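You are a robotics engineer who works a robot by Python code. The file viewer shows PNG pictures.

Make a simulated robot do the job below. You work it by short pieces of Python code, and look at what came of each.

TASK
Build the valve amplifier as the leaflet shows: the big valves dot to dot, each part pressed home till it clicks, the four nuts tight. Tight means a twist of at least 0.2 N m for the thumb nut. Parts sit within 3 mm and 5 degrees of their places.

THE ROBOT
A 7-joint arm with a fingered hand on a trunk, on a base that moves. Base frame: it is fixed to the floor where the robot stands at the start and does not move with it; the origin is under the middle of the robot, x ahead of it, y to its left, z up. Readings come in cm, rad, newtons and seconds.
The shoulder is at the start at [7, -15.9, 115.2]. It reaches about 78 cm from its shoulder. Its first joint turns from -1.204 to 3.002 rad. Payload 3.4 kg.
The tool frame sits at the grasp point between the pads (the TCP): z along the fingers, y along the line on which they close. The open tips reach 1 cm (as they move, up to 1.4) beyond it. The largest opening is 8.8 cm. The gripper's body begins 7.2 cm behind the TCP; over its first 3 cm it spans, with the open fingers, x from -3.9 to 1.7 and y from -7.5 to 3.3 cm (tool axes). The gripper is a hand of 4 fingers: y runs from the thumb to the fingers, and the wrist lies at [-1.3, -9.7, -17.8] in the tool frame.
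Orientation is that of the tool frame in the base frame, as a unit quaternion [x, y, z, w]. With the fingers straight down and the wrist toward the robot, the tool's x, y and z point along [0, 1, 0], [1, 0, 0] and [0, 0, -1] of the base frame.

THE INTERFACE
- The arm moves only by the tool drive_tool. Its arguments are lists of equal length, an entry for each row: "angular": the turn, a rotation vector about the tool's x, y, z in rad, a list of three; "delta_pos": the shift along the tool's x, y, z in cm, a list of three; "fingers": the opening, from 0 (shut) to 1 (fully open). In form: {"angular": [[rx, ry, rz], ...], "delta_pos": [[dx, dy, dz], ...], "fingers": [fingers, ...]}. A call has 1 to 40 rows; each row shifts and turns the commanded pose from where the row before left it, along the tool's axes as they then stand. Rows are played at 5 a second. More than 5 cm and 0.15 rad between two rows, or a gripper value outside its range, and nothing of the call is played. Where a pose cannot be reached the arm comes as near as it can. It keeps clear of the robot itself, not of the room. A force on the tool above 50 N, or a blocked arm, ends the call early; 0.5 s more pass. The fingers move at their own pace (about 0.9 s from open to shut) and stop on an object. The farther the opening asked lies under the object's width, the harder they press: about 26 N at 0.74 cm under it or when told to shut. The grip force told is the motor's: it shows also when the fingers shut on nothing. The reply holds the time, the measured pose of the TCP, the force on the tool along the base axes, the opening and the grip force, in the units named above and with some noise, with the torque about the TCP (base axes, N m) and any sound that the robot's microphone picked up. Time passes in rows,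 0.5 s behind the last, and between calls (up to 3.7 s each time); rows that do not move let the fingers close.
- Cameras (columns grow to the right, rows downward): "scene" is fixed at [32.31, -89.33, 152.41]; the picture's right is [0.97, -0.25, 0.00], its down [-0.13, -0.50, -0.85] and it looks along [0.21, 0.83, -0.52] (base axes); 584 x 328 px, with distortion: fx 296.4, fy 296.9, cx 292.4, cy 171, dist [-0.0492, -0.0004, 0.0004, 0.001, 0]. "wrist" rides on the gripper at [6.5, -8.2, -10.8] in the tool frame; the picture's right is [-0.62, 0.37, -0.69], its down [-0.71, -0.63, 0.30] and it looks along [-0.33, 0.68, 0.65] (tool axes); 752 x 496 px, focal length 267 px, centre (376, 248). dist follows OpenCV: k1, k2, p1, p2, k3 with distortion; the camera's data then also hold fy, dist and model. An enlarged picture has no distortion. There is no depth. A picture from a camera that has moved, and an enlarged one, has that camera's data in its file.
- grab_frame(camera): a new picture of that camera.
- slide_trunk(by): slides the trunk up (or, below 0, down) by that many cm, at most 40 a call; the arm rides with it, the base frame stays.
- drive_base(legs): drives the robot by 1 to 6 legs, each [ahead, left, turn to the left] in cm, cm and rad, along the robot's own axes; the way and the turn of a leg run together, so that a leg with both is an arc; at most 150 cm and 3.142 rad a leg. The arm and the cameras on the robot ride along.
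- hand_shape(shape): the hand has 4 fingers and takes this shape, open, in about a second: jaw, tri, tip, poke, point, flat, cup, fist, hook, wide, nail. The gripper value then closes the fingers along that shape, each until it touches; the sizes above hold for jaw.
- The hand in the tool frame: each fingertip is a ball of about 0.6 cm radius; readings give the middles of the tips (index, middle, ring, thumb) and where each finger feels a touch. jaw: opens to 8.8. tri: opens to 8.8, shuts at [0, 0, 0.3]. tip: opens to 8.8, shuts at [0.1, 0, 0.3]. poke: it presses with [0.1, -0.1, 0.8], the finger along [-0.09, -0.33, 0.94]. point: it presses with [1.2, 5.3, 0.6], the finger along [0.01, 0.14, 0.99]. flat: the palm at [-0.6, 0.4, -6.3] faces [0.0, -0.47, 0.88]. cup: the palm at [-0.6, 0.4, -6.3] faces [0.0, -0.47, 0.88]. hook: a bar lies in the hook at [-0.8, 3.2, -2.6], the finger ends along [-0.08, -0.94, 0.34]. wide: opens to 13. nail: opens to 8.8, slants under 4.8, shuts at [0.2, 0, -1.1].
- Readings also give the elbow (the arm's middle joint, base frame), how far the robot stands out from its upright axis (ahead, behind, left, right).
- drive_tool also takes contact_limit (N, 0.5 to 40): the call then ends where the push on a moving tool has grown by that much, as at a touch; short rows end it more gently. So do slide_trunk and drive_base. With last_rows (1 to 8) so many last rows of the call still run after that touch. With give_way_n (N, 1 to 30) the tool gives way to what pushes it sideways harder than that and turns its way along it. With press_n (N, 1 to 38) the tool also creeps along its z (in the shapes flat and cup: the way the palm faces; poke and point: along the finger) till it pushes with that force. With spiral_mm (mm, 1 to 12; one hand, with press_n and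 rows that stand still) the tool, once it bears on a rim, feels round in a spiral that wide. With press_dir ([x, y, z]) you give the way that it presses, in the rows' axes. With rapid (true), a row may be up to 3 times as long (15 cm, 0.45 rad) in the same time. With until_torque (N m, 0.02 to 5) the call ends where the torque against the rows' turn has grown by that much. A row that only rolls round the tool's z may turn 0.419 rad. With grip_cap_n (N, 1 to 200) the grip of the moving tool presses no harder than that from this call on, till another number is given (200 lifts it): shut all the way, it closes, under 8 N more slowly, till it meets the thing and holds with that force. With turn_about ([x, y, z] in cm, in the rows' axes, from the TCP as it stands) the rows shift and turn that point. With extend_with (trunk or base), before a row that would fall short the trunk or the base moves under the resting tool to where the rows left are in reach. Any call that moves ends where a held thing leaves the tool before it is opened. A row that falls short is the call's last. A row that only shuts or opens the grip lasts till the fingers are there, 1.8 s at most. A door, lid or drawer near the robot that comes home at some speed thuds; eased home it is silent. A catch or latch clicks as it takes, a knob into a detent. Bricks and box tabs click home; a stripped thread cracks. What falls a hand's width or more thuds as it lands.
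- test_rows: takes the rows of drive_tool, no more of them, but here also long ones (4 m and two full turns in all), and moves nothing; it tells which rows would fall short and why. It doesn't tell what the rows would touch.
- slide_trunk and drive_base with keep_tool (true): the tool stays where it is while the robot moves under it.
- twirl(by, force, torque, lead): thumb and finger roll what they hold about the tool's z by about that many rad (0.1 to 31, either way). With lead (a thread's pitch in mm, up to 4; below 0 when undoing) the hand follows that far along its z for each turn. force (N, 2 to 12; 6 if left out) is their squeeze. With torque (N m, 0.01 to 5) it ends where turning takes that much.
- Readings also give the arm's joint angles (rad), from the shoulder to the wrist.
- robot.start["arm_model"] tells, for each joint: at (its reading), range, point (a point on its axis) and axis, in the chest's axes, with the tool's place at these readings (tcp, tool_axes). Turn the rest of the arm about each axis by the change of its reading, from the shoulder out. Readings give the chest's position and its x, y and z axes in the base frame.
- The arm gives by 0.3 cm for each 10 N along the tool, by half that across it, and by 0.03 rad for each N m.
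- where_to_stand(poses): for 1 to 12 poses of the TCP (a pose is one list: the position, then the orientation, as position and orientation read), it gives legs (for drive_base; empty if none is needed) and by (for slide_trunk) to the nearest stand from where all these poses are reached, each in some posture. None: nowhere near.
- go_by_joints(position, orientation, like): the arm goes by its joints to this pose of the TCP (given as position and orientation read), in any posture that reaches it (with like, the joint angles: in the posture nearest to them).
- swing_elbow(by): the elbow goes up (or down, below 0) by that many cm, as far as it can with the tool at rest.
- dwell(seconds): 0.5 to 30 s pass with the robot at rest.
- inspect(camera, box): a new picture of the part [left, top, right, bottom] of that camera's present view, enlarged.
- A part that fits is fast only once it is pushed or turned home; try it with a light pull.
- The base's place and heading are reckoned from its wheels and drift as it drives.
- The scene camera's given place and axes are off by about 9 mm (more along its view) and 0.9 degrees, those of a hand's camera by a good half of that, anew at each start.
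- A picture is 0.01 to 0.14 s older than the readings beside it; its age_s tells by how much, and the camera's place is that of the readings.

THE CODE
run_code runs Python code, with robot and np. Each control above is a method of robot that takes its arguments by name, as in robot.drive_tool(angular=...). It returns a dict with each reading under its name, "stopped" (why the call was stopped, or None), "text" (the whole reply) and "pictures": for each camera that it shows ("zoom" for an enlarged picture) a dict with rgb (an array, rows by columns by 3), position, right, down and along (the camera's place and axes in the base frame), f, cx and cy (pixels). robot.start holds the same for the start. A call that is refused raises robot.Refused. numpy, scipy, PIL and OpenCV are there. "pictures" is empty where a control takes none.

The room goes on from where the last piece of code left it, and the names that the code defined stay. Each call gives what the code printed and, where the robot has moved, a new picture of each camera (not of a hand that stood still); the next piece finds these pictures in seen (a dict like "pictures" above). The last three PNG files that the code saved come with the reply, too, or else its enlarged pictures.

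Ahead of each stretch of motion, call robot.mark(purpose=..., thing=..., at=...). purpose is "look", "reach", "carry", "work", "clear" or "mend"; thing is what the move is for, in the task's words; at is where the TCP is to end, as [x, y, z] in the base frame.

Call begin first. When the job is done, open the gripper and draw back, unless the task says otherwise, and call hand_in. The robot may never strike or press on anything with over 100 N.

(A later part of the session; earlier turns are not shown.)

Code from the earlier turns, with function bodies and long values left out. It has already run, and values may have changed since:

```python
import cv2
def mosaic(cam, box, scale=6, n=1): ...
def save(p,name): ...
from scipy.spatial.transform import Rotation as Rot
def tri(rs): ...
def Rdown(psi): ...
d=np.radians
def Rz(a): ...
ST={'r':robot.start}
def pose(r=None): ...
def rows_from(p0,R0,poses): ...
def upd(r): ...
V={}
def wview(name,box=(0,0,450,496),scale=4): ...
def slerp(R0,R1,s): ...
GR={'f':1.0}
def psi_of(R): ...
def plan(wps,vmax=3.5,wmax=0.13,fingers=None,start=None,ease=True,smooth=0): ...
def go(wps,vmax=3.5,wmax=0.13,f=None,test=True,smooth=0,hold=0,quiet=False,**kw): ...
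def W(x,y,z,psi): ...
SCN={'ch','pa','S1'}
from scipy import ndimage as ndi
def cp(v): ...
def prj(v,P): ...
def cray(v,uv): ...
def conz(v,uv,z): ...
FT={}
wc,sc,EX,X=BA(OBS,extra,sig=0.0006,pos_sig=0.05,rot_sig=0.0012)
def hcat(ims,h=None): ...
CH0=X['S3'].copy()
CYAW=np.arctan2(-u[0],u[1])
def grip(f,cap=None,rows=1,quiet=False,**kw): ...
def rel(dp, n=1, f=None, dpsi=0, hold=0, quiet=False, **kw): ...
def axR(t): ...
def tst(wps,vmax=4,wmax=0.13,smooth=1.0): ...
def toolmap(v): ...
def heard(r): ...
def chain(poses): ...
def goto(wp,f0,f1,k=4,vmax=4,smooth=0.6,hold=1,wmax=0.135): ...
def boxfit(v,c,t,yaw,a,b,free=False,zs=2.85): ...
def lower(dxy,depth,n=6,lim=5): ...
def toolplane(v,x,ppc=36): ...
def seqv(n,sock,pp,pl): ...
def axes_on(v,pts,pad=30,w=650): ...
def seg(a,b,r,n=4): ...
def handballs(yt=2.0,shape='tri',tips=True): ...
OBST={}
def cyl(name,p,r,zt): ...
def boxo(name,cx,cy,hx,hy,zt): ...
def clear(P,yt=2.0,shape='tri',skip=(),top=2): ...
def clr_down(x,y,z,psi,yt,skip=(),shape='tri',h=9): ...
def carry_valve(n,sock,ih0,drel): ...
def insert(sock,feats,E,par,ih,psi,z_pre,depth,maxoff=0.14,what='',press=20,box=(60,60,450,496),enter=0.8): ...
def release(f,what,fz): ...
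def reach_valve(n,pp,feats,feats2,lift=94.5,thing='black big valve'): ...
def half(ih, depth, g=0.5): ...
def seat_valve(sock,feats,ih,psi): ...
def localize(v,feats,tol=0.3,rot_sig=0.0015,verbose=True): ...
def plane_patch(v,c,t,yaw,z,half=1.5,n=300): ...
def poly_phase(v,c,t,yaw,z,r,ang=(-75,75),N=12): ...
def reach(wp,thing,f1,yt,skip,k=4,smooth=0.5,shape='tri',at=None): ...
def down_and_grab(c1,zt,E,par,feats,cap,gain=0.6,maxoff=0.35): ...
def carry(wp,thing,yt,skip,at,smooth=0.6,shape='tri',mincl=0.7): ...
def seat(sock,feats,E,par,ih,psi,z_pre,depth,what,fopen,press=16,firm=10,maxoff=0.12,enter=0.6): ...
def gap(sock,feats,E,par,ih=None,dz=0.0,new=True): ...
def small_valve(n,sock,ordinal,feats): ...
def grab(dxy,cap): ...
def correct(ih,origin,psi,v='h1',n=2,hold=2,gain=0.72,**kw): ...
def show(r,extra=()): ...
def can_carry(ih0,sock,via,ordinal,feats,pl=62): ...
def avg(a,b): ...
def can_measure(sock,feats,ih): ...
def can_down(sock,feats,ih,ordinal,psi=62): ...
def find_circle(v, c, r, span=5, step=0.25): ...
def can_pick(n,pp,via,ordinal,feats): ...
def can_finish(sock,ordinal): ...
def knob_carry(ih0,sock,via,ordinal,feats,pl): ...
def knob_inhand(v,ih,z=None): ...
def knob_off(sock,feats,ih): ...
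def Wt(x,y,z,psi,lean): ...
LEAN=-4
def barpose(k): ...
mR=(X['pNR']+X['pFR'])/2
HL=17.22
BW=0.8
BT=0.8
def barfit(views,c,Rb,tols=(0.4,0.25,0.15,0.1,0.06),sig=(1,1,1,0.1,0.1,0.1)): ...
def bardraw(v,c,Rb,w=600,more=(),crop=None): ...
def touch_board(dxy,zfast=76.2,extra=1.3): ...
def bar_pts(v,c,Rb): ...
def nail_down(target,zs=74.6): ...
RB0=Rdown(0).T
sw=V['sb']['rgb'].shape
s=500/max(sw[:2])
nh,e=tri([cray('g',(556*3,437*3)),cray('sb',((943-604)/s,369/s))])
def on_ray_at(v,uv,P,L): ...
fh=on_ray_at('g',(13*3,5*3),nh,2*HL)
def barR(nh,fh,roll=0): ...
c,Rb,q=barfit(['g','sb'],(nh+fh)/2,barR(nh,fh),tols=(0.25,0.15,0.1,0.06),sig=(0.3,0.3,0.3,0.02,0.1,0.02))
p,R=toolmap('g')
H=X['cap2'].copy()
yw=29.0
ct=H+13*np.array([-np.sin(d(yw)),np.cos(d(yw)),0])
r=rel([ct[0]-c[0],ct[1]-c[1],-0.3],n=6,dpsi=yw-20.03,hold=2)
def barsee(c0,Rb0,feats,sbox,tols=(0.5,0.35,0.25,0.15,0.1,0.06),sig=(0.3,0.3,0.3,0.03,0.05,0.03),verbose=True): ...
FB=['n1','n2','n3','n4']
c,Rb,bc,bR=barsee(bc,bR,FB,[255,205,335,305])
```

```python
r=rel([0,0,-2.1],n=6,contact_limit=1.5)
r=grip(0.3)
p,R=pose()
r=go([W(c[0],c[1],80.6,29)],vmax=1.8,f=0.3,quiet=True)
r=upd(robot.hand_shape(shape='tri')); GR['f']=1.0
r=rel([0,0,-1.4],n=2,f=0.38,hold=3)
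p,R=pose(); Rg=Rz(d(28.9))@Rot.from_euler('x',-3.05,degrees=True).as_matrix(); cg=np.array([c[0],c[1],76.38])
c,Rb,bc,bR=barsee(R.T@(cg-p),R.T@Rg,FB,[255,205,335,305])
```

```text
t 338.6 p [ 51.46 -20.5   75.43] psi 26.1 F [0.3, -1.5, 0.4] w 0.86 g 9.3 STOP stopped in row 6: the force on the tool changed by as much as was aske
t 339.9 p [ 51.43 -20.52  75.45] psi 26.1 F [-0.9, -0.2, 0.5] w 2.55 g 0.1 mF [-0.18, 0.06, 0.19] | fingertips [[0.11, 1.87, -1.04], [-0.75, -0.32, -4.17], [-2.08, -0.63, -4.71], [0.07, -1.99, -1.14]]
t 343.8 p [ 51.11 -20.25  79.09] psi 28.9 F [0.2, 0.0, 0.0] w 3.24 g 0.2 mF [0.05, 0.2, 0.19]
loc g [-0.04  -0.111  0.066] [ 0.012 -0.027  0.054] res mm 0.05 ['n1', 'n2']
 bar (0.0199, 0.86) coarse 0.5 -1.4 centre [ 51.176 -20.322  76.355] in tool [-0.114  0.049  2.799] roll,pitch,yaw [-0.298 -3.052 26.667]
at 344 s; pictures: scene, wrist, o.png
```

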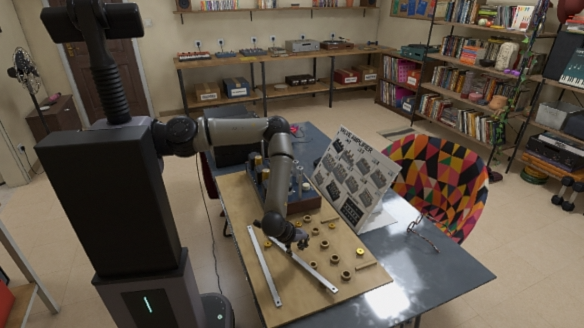

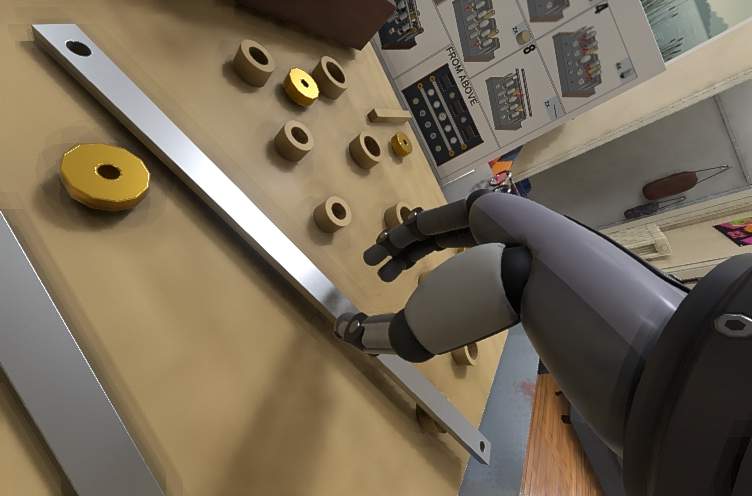

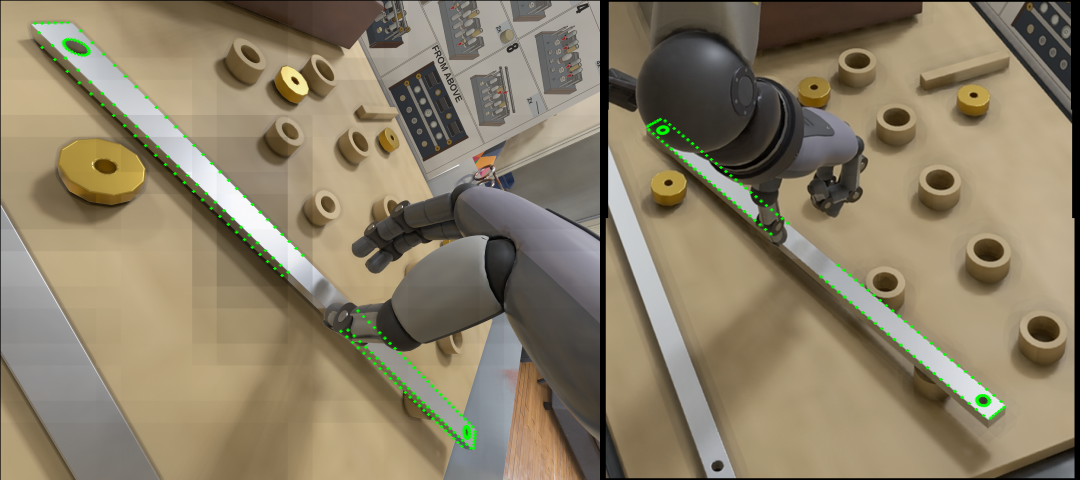

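```python
def move_map(P1,v='g',n=3,hold=2,gain=1.0,**kw):
    p0,R0=toolmap(v); p1,R1=P1; p1=p1.copy(); p1[:2]=p0[:2]+gain*(p1[:2]-p0[:2])
    poses=[(p0+(p1-p0)*s,slerp(R0,R1,s)) for s in np.linspace(0,1,n+1)[1:]]; poses+=[poses[-1]]*hold
    A,D=rows_from(p0,R0,poses)
    r=upd(robot.drive_tool(angular=A,delta_pos=D,fingers=[float(GR['f'])]*len(A),**kw)); show(r); return r
def bar_grip_pose(c,Rb):
    Rt=Rb@Rdown(0)@Rot.from_rotvec([d(LEAN),0,0]).as_matrix()
    return c-Rb[:,2]*0.42-Rt@np.array([0,-0.05,0.28]),Rt
robot.mark(purpose='reach',thing='first guard bar',at=[float(x) for x in bar_grip_pose(c,Rb)[0]])
move_map(bar_grip_pose(c,Rb),n=4)
wview('p2',(0,0,620,496),scale=3); localize('p2',FB); p,R=toolmap('p2')
c2,Rb2,q=barfit(['p2'],c,Rb,tols=(0.2,0.1,0.06),sig=(0.1,0.02,0.02,0.003,0.003,0.003)); mid=R.T@(c2-Rb2[:,2]*0.4-p); print('mid in tool',mid,q)
dl=R@(mid-np.array([0,-0.05,0.3]))
if abs(dl[2])>0.1 or np.hypot(*dl[:2])>0.15: rel(dl*0.8,n=1,hold=1)
r=grip(0,cap=14,rows=3); print(r.get('touch'))
robot.mark(purpose='carry',thing='first guard bar',at=[float(mR[0]),float(mR[1]),92.7])
r=rel([0,0,3.0],n=5,hold=3); print(r.get('touch'),r['fingertips'])
c,Rb,bc,bR=barsee(np.array([0,-0.05,-0.1]),R.T@Rb2,FB,[255,205,335,305])
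```

```text
t 345.2 p [ 51.12 -20.38  76.23] psi 27.0 F [-0.3, 0.8, -0.2] w 3.24 g 0.1 mF [0.29, -0.15, -0.24]
loc p2 [ 0.1   -0.08  -0.018] [-0.027  0.031 -0.126] res mm 0.07 ['n1', 'n2']
mid in tool [-0.04   0.162  0.247] (0.0096, 0.94)
t 345.7 p [ 51.26 -20.29  76.33] psi 27.1 F [0.7, -0.4, -0.2] w 3.24 g 0.1
t 347.5 p [ 51.23 -20.32  76.64] psi 27.0 F [-0.7, -0.1, 7.5] w 0.97 g 13.6 mF [-0.22, 0.04, 1.08] | fingertips [[0.68, 0.78, 0.29], [-0.84, 0.93, 0.24], [-2.07, -0.61, -5.01], [0.07, -1.13, 0.2]]
[[0.85, 0.67, 0.72], [-0.63, 0.81, 0.73], None, [0.04, -0.76, 0.23]]
t 349.2 p [ 51.21 -20.39  79.3 ] psi 27.0 F [-0.7, 0.1, -1.1] w 0.70 g 14.4 mF [-0.14, -0.06, -1.41]
[[1.01, 0.62, 0.9], [-0.48, 0.89, 1.0], None, [-0.01, -0.66, 0.28]] [[0.68, 0.78, 0.29], [-0.61, 1.08, 0.4], [-2.08, -0.46, -5.44], [0.01, -0.93, 0.19]]
loc g [ 0.183 -0.028  0.052] [ 0.014 -0.036  0.061] res mm 0.05 ['n1', 'n2']
 bar (0.0345, 0.51) coarse -7.0 3.0 centre [ 51.149 -20.52   79.504] in tool [-0.027 -0.199 -0.277] roll,pitch,yaw [  0.744 -10.556  29.728]
at 349 s; pictures: scene, wrist, o.png
```

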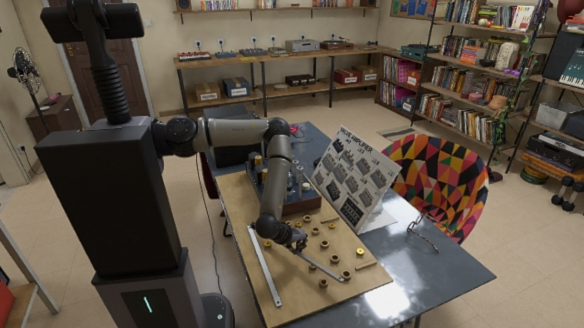

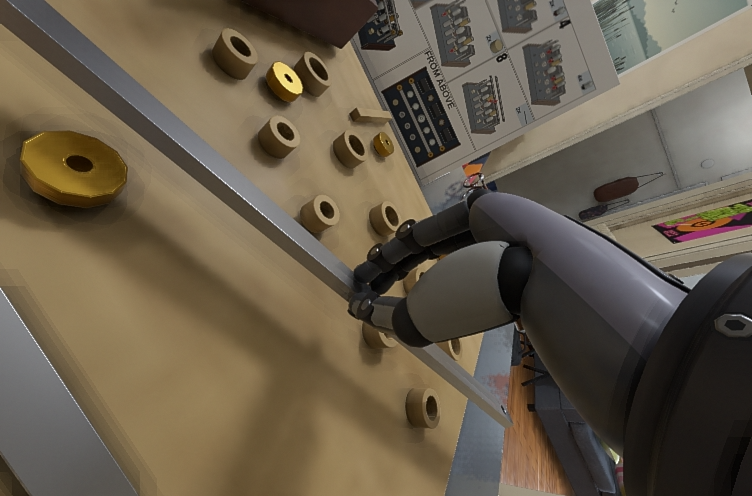

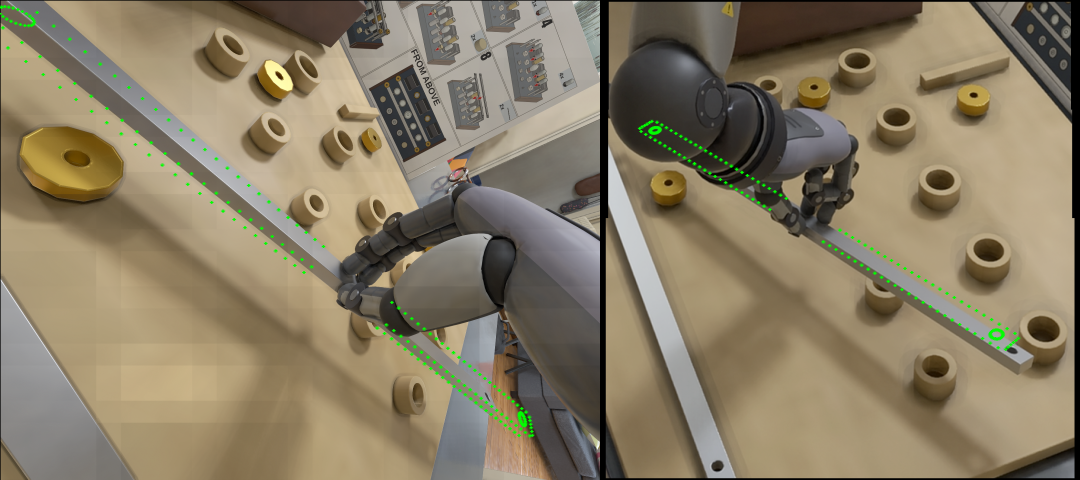

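```python
sw=V['sb']['rgb'].shape; s=480/max(sw[:2])
nh,e=tri([cray('g',(505.5*3,411*3)),cray('sb',((1012-604)/s,351/s))]); print(nh,e)
p,R=toolmap('g'); print(R.T@(nh-p))
def bar_pts(v,c,Rb):
    P=[];T=[]
    th=np.linspace(0,2*np.pi,24,endpoint=False)
    for s in (-1,1):
        rr=0.385 if v in SCN else 0.40
        P+=list(np.stack([rr*np.cos(th),s*HL+rr*np.sin(th),0*th],-1));T+=list(np.stack([-np.sin(th),np.cos(th),0*th],-1))
        for x in np.linspace(-0.6,0.6,6): P.append([x,s*(HL+1.2),0]);T.append([1,0,0])
    for y in np.linspace(-18,18,60):
        if abs(y)<2.2: continue
        for s in (-1,1): P.append([s*(BW-0.01),y,-0.01]);T.append([0,1,0])
        if v not in SCN or BOTS[0]: P.append([-(BW-0.01),y,-BT+0.01]);T.append([0,1,0])
    return np.array(P,float)@Rb.T+c,np.array(T,float)@Rb.T
BOTS=[True]
res=[]
for roll in (20,30,40,50):
    c0=p+R@np.array([0,0.05+0.4*np.sin(d(roll)),0.55-0.4*np.cos(d(roll))]); Rb0=barR(nh,2*c0-nh,d(roll))
    c_,Rb_,q=barfit(['g','sb'],c0,Rb0,tols=(0.3,0.2,0.15,0.1,0.06),sig=(0.3,0.3,0.3,0.1,0.1,0.1)); res.append((q[1],c_,Rb_)); print(roll,q,R.T@(c_-p),np.degrees(Rot.from_matrix(Rb_).as_euler('yxz')))
_,c,Rb=max(res,key=lambda t:t[0])
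save(hcat([bardraw('g',c,Rb,600),bardraw('g',c,Rb,480,crop=(c,3.5)),bardraw('sb',c,Rb,480,crop=(nh,3))]),'o.png')
```

```text
[ 60.955 -34.773  80.243] [np.float64(0.05080848130981338), np.float64(0.05080848130981469)]
[-17.185   2.112   0.107]
20 (0.015, 0.79) [0.064 0.288 0.219] [20.581 -3.643 33.011]
30 (0.0157, 0.77) [0.065 0.284 0.212] [20.588 -3.621 33.03 ]
40 (0.0158, 0.76) [0.065 0.313 0.258] [20.456 -3.763 32.925]
50 (0.0134, 0.74) [-0.197  0.183  0.019] [20.981 -4.65  32.232]
at 349 s; pictures: o.png
```

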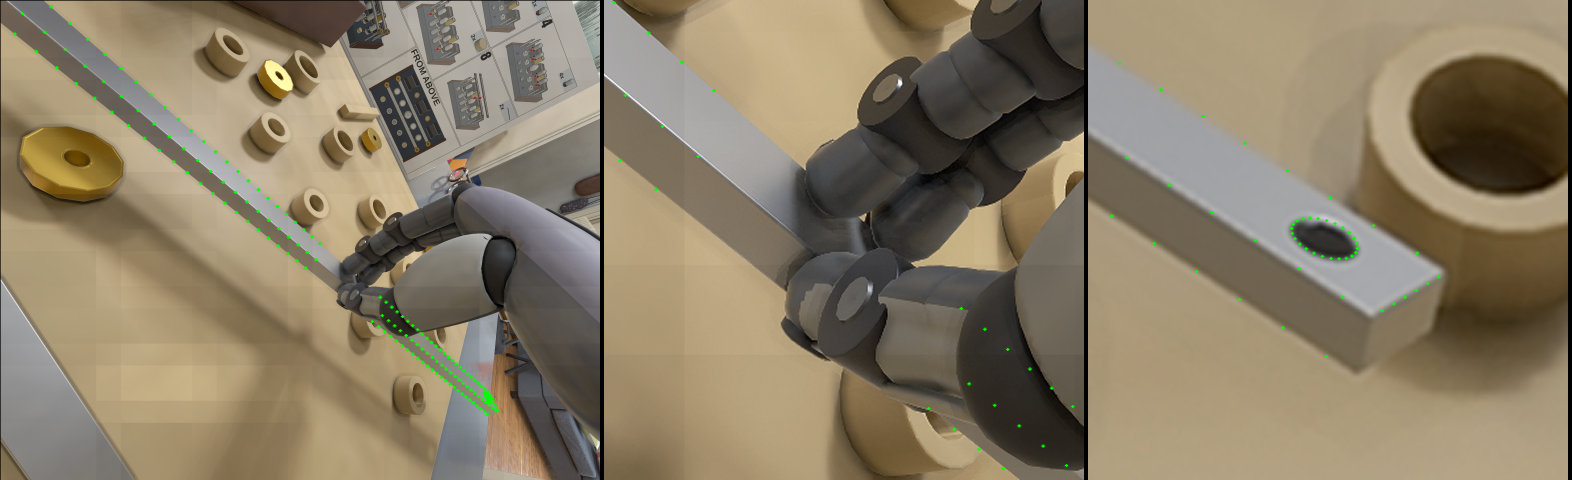

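```python
_,c,Rb=res[0]; p,R=toolmap('g'); bc,bR=R.T@(c-p),R.T@Rb
def tool_for_bar(c,yaw,roll=0,pitch=0):
    Rb=Rot.from_euler('yxz',[roll,pitch,yaw],degrees=True).as_matrix(); Rt=Rb@bR.T; return np.array(c,float)-Rt@bc,Rt
yR=np.degrees(np.arctan2(-(X['pFR']-X['pNR'])[0],(X['pFR']-X['pNR'])[1])); print(yR)
wp1=[tool_for_bar([51.5,-20,84],31,20,-1),tool_for_bar([58,-17,97.5],14,17)]
wp2=[tool_for_bar([61,-2,98],9,12),tool_for_bar([58.5,14,98],yR,2),tool_for_bar(mR+[0,0,3.2],yR),tool_for_bar(mR+[0,0,1.7],yR)]
print(chain(wp1+wp2+[tool_for_bar(mR+[0,0,-1.3],yR)]),clear(tool_for_bar(mR+[0,0,-1.3],yR),1.6,top=3))
r=goto(wp1,0,0,vmax=2.4,wmax=0.06,smooth=1.0,hold=2); print(r.get('touch'),r['fingertips'])
FC=['pNL','pNR','pFL','pFR','cs1','cs2','cs3','n1','n2','n3','n4','capA','capB']
X['capA']=X['C1']+[0,0,7.9];X['capB']=X['C2']+[0,0,7.9]; FT['capA']=FT['capB']=(1.1,0); FC=FC[:-2]
c,Rb,bc2,bR2=barsee(bc,bR,FC,[255,160,370,260]); print('change',bc2-bc,np.degrees(Rot.from_matrix(bR.T@bR2).as_rotvec()))
```

```text
6.344630866530165
None [(-0.0, 'r'), (2.2, 'r_b'), (4.0, 'vS2')]
t 351.9 p [ 57.94 -17.34  97.72] psi 8.1 F [0.4, -0.2, -0.8] w 0.82 g 14.0 mF [-0.12, 0.21, -0.92] | joint angles [2.021, 0.981, -1.796, 2.171, -0.942, 1.559, 1.223] | elbow [45.77, 8.32, 121.6]
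[[0.99, 0.82, 1.03], [-0.76, 0.88, 0.92], None, [-0.06, -0.62, 0.34]] [[0.68, 0.78, 0.29], [-0.87, 1.06, 0.28], [-2.07, -0.24, -5.48], [0.01, -1.01, 0.19]]
loc g [ 0.096 -0.053  0.092] [ 0.018 -0.019 -0.054] res mm 0.05 ['n3', 'n4']
 bar (0.0081, 0.83) coarse -0.5 -5.0 centre [ 58.227 -17.254  97.534] in tool [-0.017  0.265  0.218] roll,pitch,yaw [17.215 -1.944  9.54 ]
change [-0.082 -0.022 -0.001] [-0.568  0.379 -5.124]
at 352 s; pictures: scene, wrist, o.png
```

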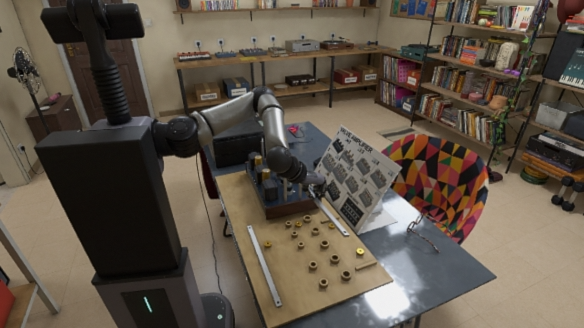

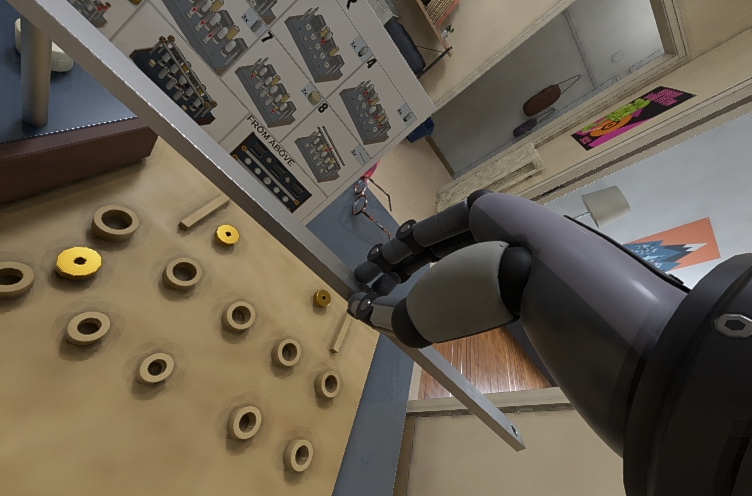

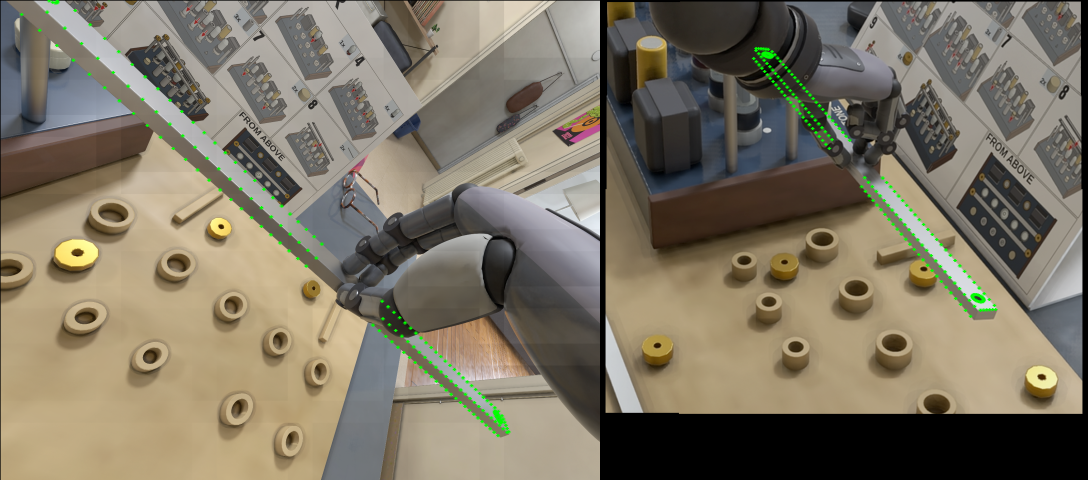

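```python
import inspect as _i
print(OBST)
from PIL import Image
a=robot.grab_frame(camera='wrist')['pictures']['wrist']['rgb']; Image.fromarray(a).save('o.png')
a=robot.grab_frame(camera='scene')['pictures']['scene']['rgb']; Image.fromarray(a).resize((1168,656)).save('o2.png')
```

```text
{'pFL': ('c', np.float64(49.37752165432532), np.float64(39.5525432769635), 0.32, 94.0), 'pFLb': ('c', np.float64(49.37752165432532), np.float64(39.5525432769635), 0.62, 91.95), 'pFR': ('c', np.float64(55.53870651369962), np.float64(40.24539963407765), 0.32, 94.0), 'pFRb': ('c', np.float64(55.53870651369962), np.float64(40.24539963407765), 0.62, 91.95), 'pNL': ('c', np.float64(53.17434388973571), np.float64(5.423318096356599), 0.32, 94.0), 'pNLb': ('c', np.float64(53.17434388973571), np.float64(5.423318096356599), 0.62, 91.95), 'pNR': ('c', np.float64(59.355055119509736), np.float64(6.133222541498284), 0.32, 94.0), 'pNRb': ('c', np.float64(59.355055119509736), np.float64(6.133222541498284), 0.62, 91.95), 'deck': ('b', 0, 0, 11.8, 18.6, 81.9), 'tr0': ('b', -7.9, -12.2, 3.2, 3.15, 87.7), 'tr1': ('b', -7.9, 0, 3.2, 3.15, 87.7), 'tr2': ('b', -7.9, 12.2, 3.2, 3.15, 87.7), 'cap_a': ('c', np.float64(45.845), np.float64(27.99), 1.5, 90.05), 'cap_b': ('c', np.float64(47.18143240186427), np.float64(15.897857456653133), 1.5, 90.05), 'r': ('c', np.float64(54.24755710721263), np.float64(22.80722181482694), 1.45, 91.2), 'r_b': ('c', np.float64(54.24755710721263), np.float64(22.80722181482694), 2.0, 89.0), 'vS4': ('c', np.float64(54.916278725862206), np.float64(16.757194546043113), 1.5, 90.9), 'vS2': ('c', np.float64(53.57853059592013), np.float64(28.852218469071623), 1.5, 90.9), 'vS1': ('c', np.float64(52.907992132737235), np.float64(34.89998558736), 1.5, 90.9), 'vS5': ('c', np.float64(55.58329393866376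), np.float64(10.70700397051857), 1.5, 90.9), 'ts1': ('c', np.float64(60.96044336767076), np.float64(29.379652642599563), 1.05, 87.5), 'ts2': ('c', np.float64(61.597491905214724), np.float64(23.62606176699028), 1.05, 87.5), 'ts3': ('c', np.float64(62.23119139995043), np.float64(17.86986000612742), 1.05, 87.5), 'cs3': ('c', np.float64(62.23119139995043), np.float64(17.86986000612742), 1.5, 87.95), 'cs2': ('c', np.float64(61.597491905214724), np.float64(23.62606176699028), 1.5, 87.95), 'cs1': ('c', np.float64(60.96044336767076), np.float64(29.379652642599563), 1.5, 87.95), 'kvol': ('c', np.float64(60.66354208459548), np.float64(35.78873635773141), 1.5, 83.1), 'ktone': ('c', np.float64(63.35492524560951), np.float64(11.593126758133893), 1.5, 83.1)}
at 352 s; pictures: o.png, o2.png
```

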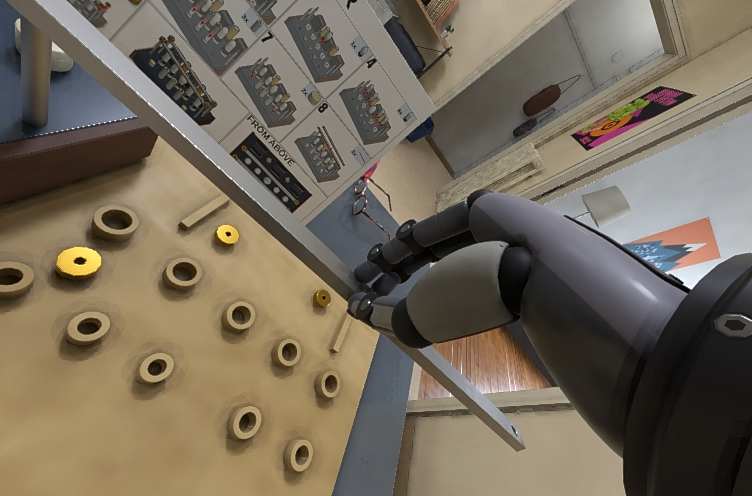

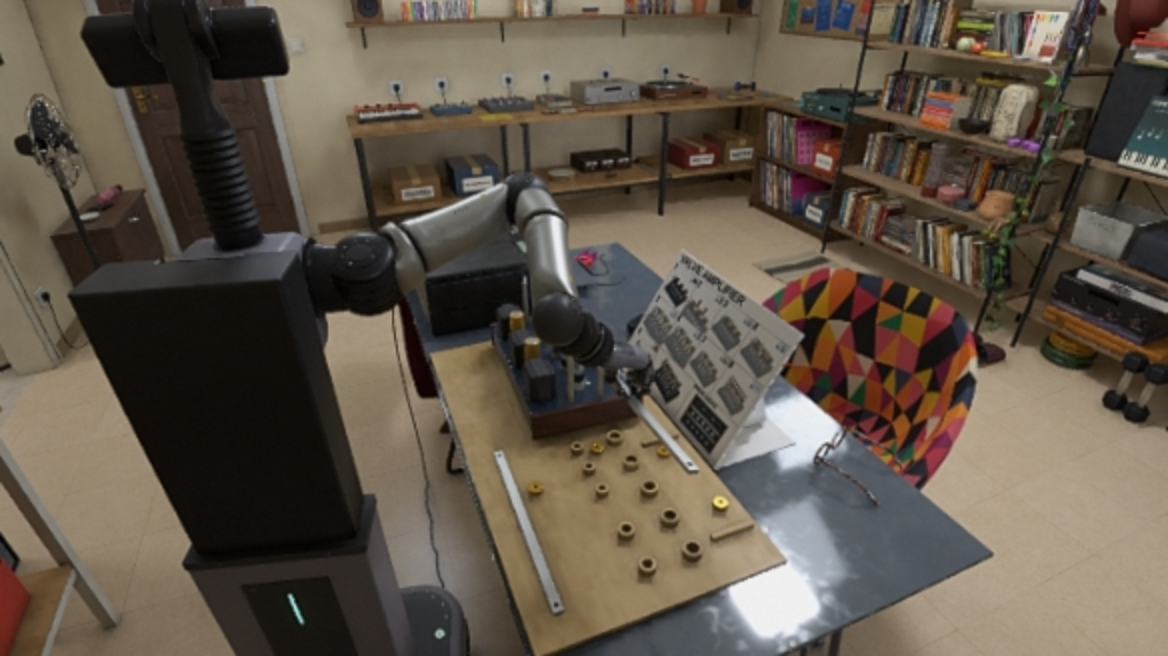

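```python
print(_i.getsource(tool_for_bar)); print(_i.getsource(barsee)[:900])
bc,bR=bc2,bR2
wp=[tool_for_bar([61,-2,98],9,12), tool_for_bar([58.5,14,98],yR,2), tool_for_bar(mR+[0,0,3.2],yR), tool_for_bar(mR+[0,0,1.9],yR)]
for w in wp: print(w[0],psi_of(w[1]),w[1][:,2], clear(w,1.0))
print(tst(plan(wp,2.4,0.06,smooth=1.0)) if 'tst' in globals() else None)
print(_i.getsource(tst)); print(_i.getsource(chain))
```

```text
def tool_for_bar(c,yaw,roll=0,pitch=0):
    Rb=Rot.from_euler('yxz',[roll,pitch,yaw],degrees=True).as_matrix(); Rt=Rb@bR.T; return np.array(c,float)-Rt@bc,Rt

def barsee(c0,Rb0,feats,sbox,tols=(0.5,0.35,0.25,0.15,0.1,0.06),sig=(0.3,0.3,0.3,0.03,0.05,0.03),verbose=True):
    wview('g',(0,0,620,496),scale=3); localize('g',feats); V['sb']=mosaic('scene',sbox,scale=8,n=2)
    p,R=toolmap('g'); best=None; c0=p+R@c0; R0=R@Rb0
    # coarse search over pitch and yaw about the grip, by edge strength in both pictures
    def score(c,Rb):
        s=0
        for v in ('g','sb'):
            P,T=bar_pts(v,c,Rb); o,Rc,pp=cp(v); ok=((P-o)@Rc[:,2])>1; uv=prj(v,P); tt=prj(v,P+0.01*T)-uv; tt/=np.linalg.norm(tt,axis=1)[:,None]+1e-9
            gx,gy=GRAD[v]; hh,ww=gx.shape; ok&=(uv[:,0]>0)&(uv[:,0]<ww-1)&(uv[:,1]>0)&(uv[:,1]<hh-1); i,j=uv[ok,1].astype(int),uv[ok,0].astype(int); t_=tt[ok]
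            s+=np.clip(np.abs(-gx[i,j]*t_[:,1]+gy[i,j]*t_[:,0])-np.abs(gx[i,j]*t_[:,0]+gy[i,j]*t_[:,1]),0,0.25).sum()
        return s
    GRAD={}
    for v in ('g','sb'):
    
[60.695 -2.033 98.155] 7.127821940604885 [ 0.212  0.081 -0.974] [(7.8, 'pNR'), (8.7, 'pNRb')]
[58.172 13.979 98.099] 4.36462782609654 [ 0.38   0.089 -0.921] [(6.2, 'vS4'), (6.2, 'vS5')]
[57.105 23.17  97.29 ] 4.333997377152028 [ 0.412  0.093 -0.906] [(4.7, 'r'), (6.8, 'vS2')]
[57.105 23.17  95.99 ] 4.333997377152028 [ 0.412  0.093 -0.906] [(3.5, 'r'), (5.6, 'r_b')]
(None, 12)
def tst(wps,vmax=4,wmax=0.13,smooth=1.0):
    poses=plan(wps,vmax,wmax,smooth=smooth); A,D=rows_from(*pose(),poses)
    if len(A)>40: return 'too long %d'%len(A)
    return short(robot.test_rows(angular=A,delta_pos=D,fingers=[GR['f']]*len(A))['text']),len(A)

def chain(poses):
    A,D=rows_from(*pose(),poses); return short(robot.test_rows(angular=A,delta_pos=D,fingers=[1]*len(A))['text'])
at 352 s; pictures: scene, wrist
```

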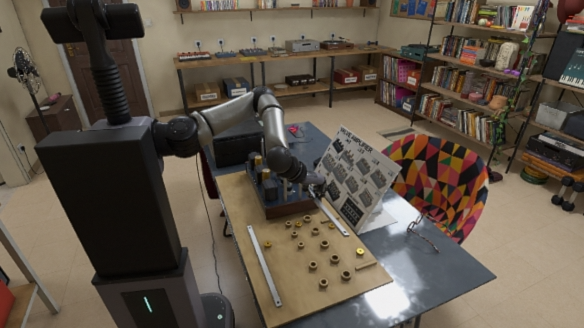

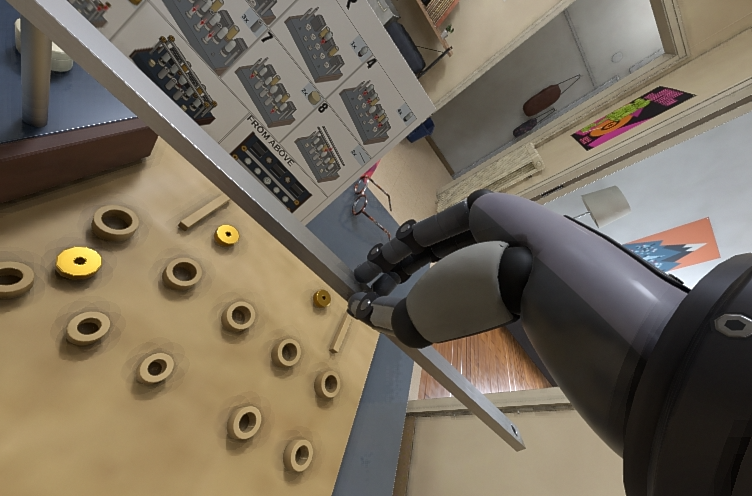

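```python
wp=[tool_for_bar([61,-2,98],9,12), tool_for_bar([58.5,14,98],yR,2), tool_for_bar(mR+[0,0,3.4],yR), tool_for_bar(mR+[0,0,2.3],yR)]
robot.mark(purpose='carry',thing='bar',at=[float(x) for x in wp[-1][0]])
r=goto(wp,0,0,vmax=2.4,wmax=0.06,smooth=1.0)
show(r,['fingertips','touch'])
c,Rb,bc2,bR2=barsee(bc,bR,['pNL','pNR','pFL','pFR','cs1','cs2','cs3','n1','n2','n3','n4'],[235,100,335,190])
```

```text
t 356.4 p [57.4  23.33 96.58] psi 4.3 F [1.0, 0.6, -0.4] w 0.00 g 6.6 STOP stopped in row 20: the held thing left the tool; the commanded pose is | joint angles [1.88, -0.34, -1.084, 2.222, -0.164, 0.391, 1.574] | elbow [15.69, 25.25, 122.19]
Traceback (most recent call last):
  File "code113", line 4, in <module>
    show(r,['fingertips','touch'])
    ~~~~^^^^^^^^^^^^^^^^^^^^^^^^^^
  File "code74", line 18, in show
    for k in extra: s+=' | %s %s'%(k,r[k])
                                     ~^^^
KeyError: 'touch'
at 356 s; pictures: scene, wrist
```

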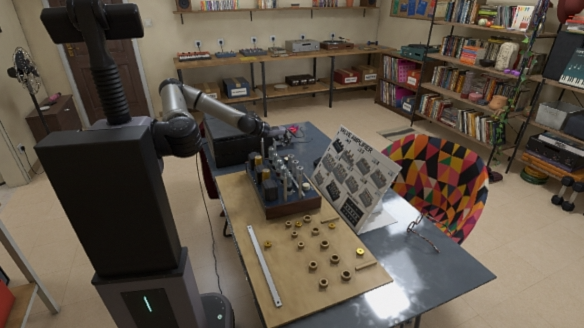

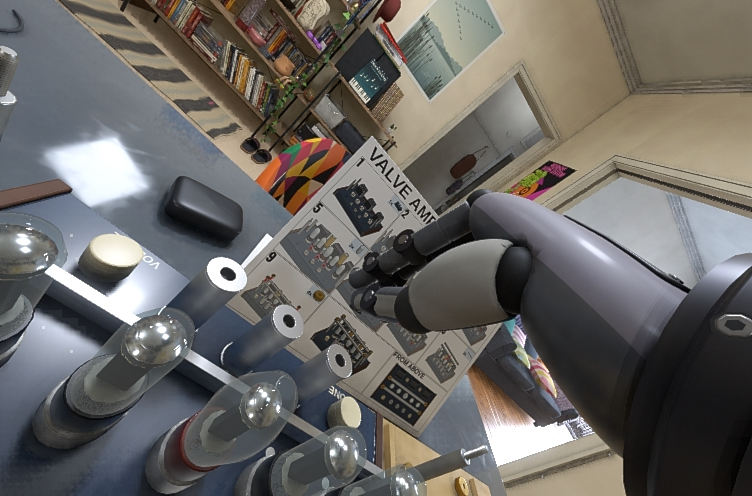

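```python
print(ST['r']['text'])
wview('g',(0,0,620,496),scale=3)
save(V['g']['rgb'][500:,:1600],'o.png')
V['sb']=mosaic('scene',[240,125,330,215],scale=10,n=2)
save(V['sb']['rgb'],'o2.png')
```

```text
clock: 356.4
position: [57.4, 23.33, 96.58]
orientation: [0.66, 0.72, 0.175, 0.125]
contact_force: [1.0, 0.6, -0.4]
wrist_torque: [0.01, 0.02, 0.02]
width: 0.0
grasp_force: 6.6
shape: tri
fingertips: [[0.78, 0.31, 0.35], [-0.71, 0.38, 0.2], [-2.11, -0.63, -4.59], [0.03, -0.65, 0.37]]
joint angles: [1.88, -0.34, -1.084, 2.222, -0.164, 0.391, 1.574]
elbow: [15.69, 25.25, 122.19]
joints allow a turn about the tool's z of: [3.316, -6.283]
trunk travel left (down, up): [-77.4, 6.6]
robot x, y, heading: [3.99, -7.04, 1.489]
stands out: [40.1, 23.4, 25.8, 53.5]
chest position: [4.33, -7.3, 115.0]
chest axes: [[0.0794, 0.9968, -0.0004], [-0.9968, 0.0794, 0.001], [0.001, 0.0003, 1.0]]
stopped in row 20: the held thing left the tool; the commanded pose is now the measured one
at 357 s; pictures: o.png, o2.png
```

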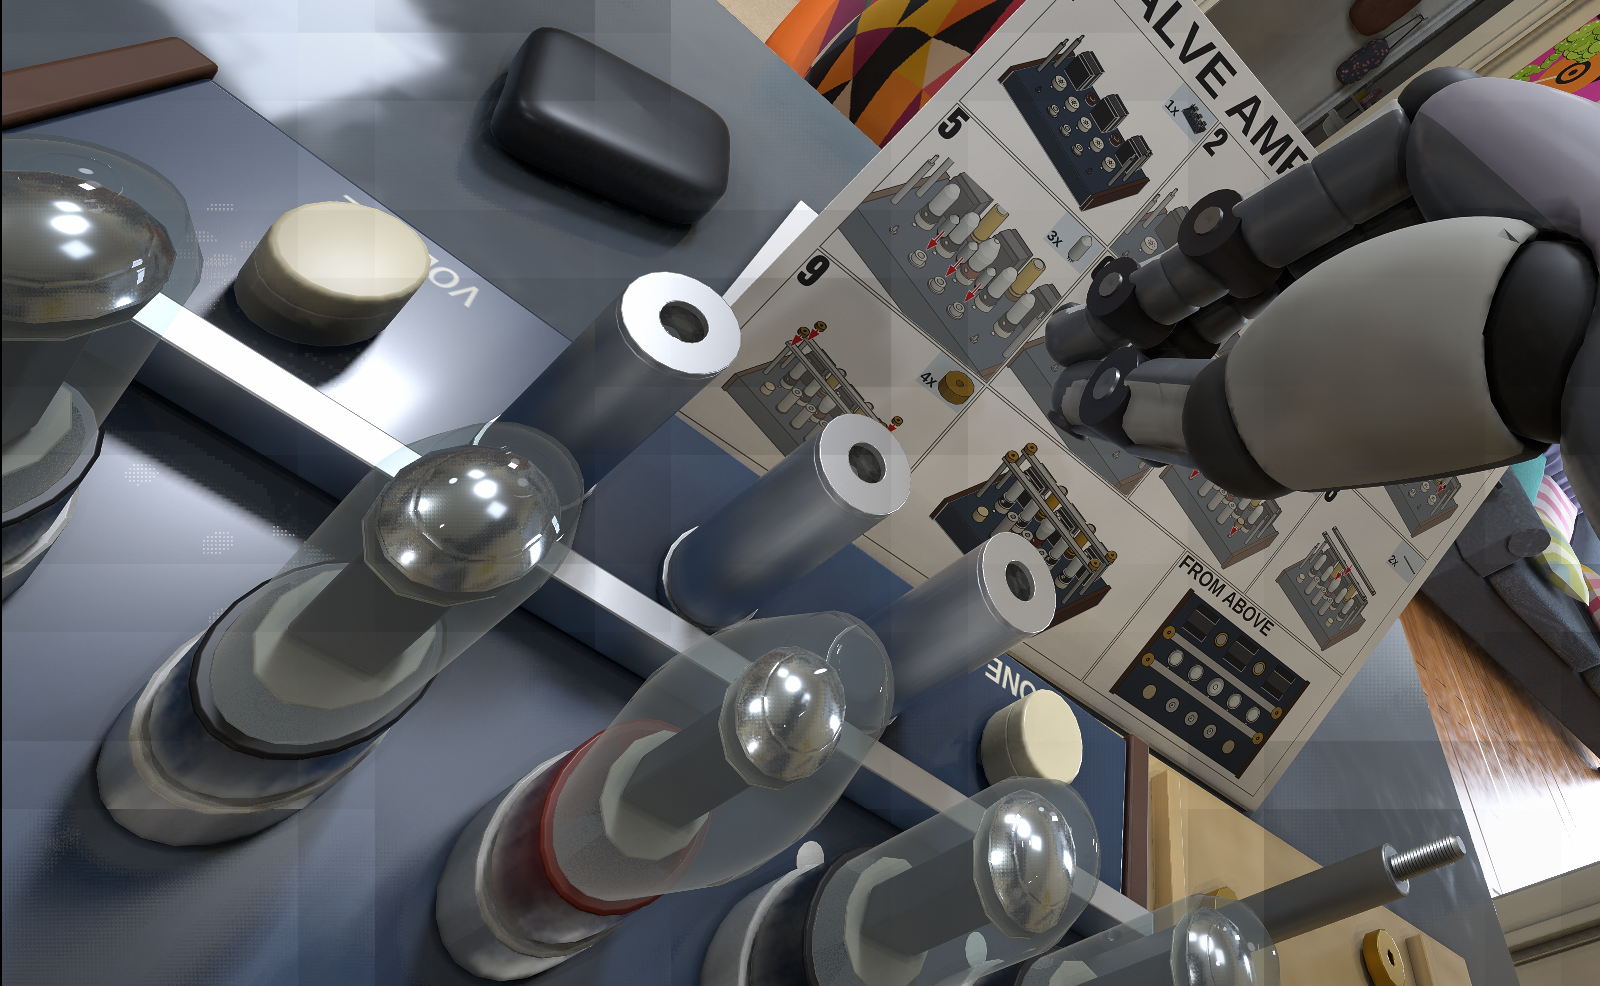

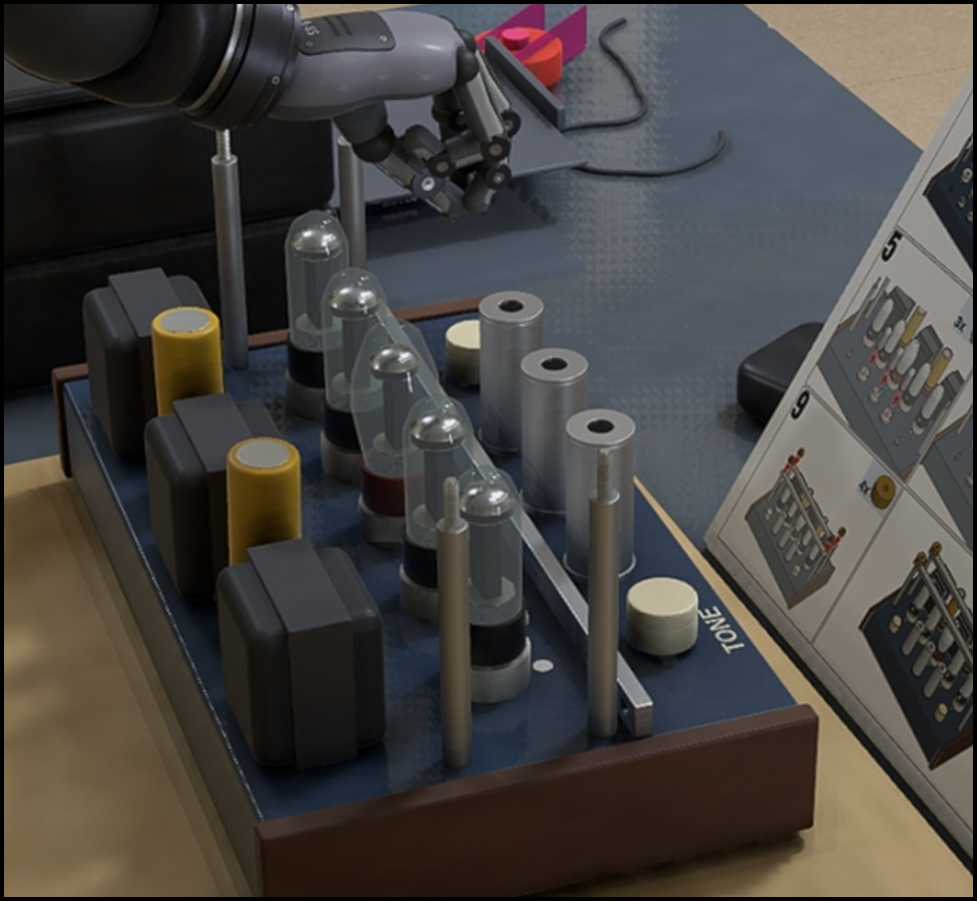

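```python
localize('g',['pNL','pNR','pFL','pFR','cs1','cs2','cs3','n2','n3','n4'])
print({k:np.round(v,2).tolist() for k,v in X.items()})
print(CH0,np.degrees(CYAW) if abs(CYAW)<1 else CYAW)
SCN.add('sb')
# rough: near end top corners in the scene zoom, points along the top in the wrist view
for uv in [(636,708),(652,704),(637,736),(652,733)]:
    print(uv,conz('sb',np.array(uv,float),82.49 if uv[1]<720 else 80.89))
for uv in [(160,292),(135,320),(422,452),(392,474),(570,560),(556,582),(1150,915),(1125,928)]:
    print(uv,conz('g',np.array(uv,float)+[0,500],82.49))
```

```text
loc g [ 0.159 -0.1    0.025] [0.104 0.024 0.055] res mm 0.17 ['pNR', 'pFR', 'cs1', 'cs2', 'cs3']
{'C2': [47.18, 15.9, 82.09], 'D1': [55.34, 35.17, 80.89], 'D2': [56.01, 29.12, 80.89], 'D3': [56.68, 23.08, 80.89], 'D4': [57.35, 17.03, 80.89], 'S1': [52.91, 34.9, 82.47], 'S2': [53.58, 28.85, 82.47], 'S3': [54.25, 22.81, 82.46], 'S4': [54.92, 16.76, 82.46], 'S5': [55.58, 10.71, 82.46], 'barA_n': [42.12, -34.99, 75.36], 'barB_f': [44.98, -1.66, 75.35], 'barB_n': [55.26, -34.53, 75.37], 'can1': [45.61, -26.46, 81.4], 'can2': [73.56, -17.48, 81.39], 'can3': [65.47, 0.7, 81.39], 'cap1': [55.98, -24.35, 84.04], 'cap2': [57.15, -31.77, 84.04], 'knob1': [58.81, -36.61, 76.57], 'knob2': [73.07, -32.29, 76.56], 'n1': [42.94, -11.32, 75.99], 'n2': [56.21, -3.44, 75.98], 'n3': [68.54, -7.41, 75.99], 'n4': [73.59, -22.39, 75.98], 'pFL': [49.38, 39.53, 94.03], 'pFR': [55.54, 40.26, 94.0], 'pNL': [53.15, 5.43, 94.04], 'pNR': [59.33, 6.12, 94.01], 'rdot': [63.28, -24.9, 77.35], 's1': [60.96, 29.38, 82.35], 's2': [61.6, 23.63, 82.35], 's3': [62.23, 17.87, 82.35], 'tone': [63.35, 11.59, 82.33], 'v1dot': [59.06, -2.08, 77.26], 'v2dot': [60.05, -8.17, 77.22], 'v3dot': [61.62, -14.91, 77.12], 'v4dot': [63.87, -31.79, 77.31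], 'vol': [60.66, 35.79, 82.34], 'C1': [45.84, 27.99, 82.09], 'barA_f': [37.67, -0.8, 75.36], 's1o': [60.96, 29.38, 82.35], 's2o': [61.6, 23.63, 82.35], 's3o': [62.23, 17.87, 82.35], 's1f': [60.96, 29.38, 81.12], 's2f': [61.6, 23.63, 81.12], 's3f': [62.23, 17.87, 81.12], 'cs1': [60.96, 29.38, 87.92], 'cs2': [61.6, 23.63, 87.92], 'cs3': [62.23, 17.87, 87.93], 'D5': [58.02, 10.97, 80.88], 'capA': [45.84, 27.99, 89.99], 'capB': [47.18, 15.9, 89.99]}
[54.248 22.807 82.461] 6.310228703221582
(636, 708) [60.417  4.909 82.49 ]
(652, 704) [61.113  5.021 82.49 ]
(637, 736) [60.551  5.164 80.89 ]
(652, 733) [61.195  5.218 80.89 ]
(160, 292) [57.61  36.668 82.49 ]
(135, 320) [56.924 36.303 82.49 ]
(422, 452) [58.32  31.067 82.49 ]
(392, 474) [57.567 31.035 82.49 ]
(570, 560) [58.473 26.992 82.49 ]
(556, 582) [57.886 26.859 82.49 ]
(1150, 915) [61.044  5.482 82.49 ]
(1125, 928) [60.157  6.607 82.49 ]
at 357 s; pictures: none, as the robot has not moved
```

```python
p,R=toolmap('g')
V['sh']=mosaic('scene',[248,112,300,150],scale=18,n=4); SCN.add('sh')
def drawballs(v,B,p,R,im=None,col=(0,255,0)):
    im=(255*(V[v]['rgb']/255.)**0.6).astype(np.uint8).copy() if im is None else im
    o,Rc,pp=cp(v)
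    for b in B:
        Q=p+R@np.array(b[:3]); z=(Q-o)@Rc[:,2]
        if z<1: continue
        uv=prj(v,Q); cv2.circle(im,tuple(np.round(uv).astype(int)),int(b[3]*pp['f']/z),col,1,cv2.LINE_AA)
    return im
ft=np.array(ST['r']['fingertips'])
im=drawballs('sh',[(*t,0.6) for t in ft],p,R,col=(255,0,0))
save(im,'o.png')
im2=drawballs('sh',handballs(0.5,'tri'),p,R)
save(im2,'o2.png')
wview('wf',(335,200,460,345),scale=8); EX['wf']=EX['g']
save(drawballs('wf',[(*t,0.6) for t in ft],p,R,col=(255,0,0)),'o3.png')
print(R.T@(cp('sh')[0]-p))
```

```text
[-105.585   -5.263  -70.508]
at 357 s; pictures: o.png, o2.png, o3.png
```

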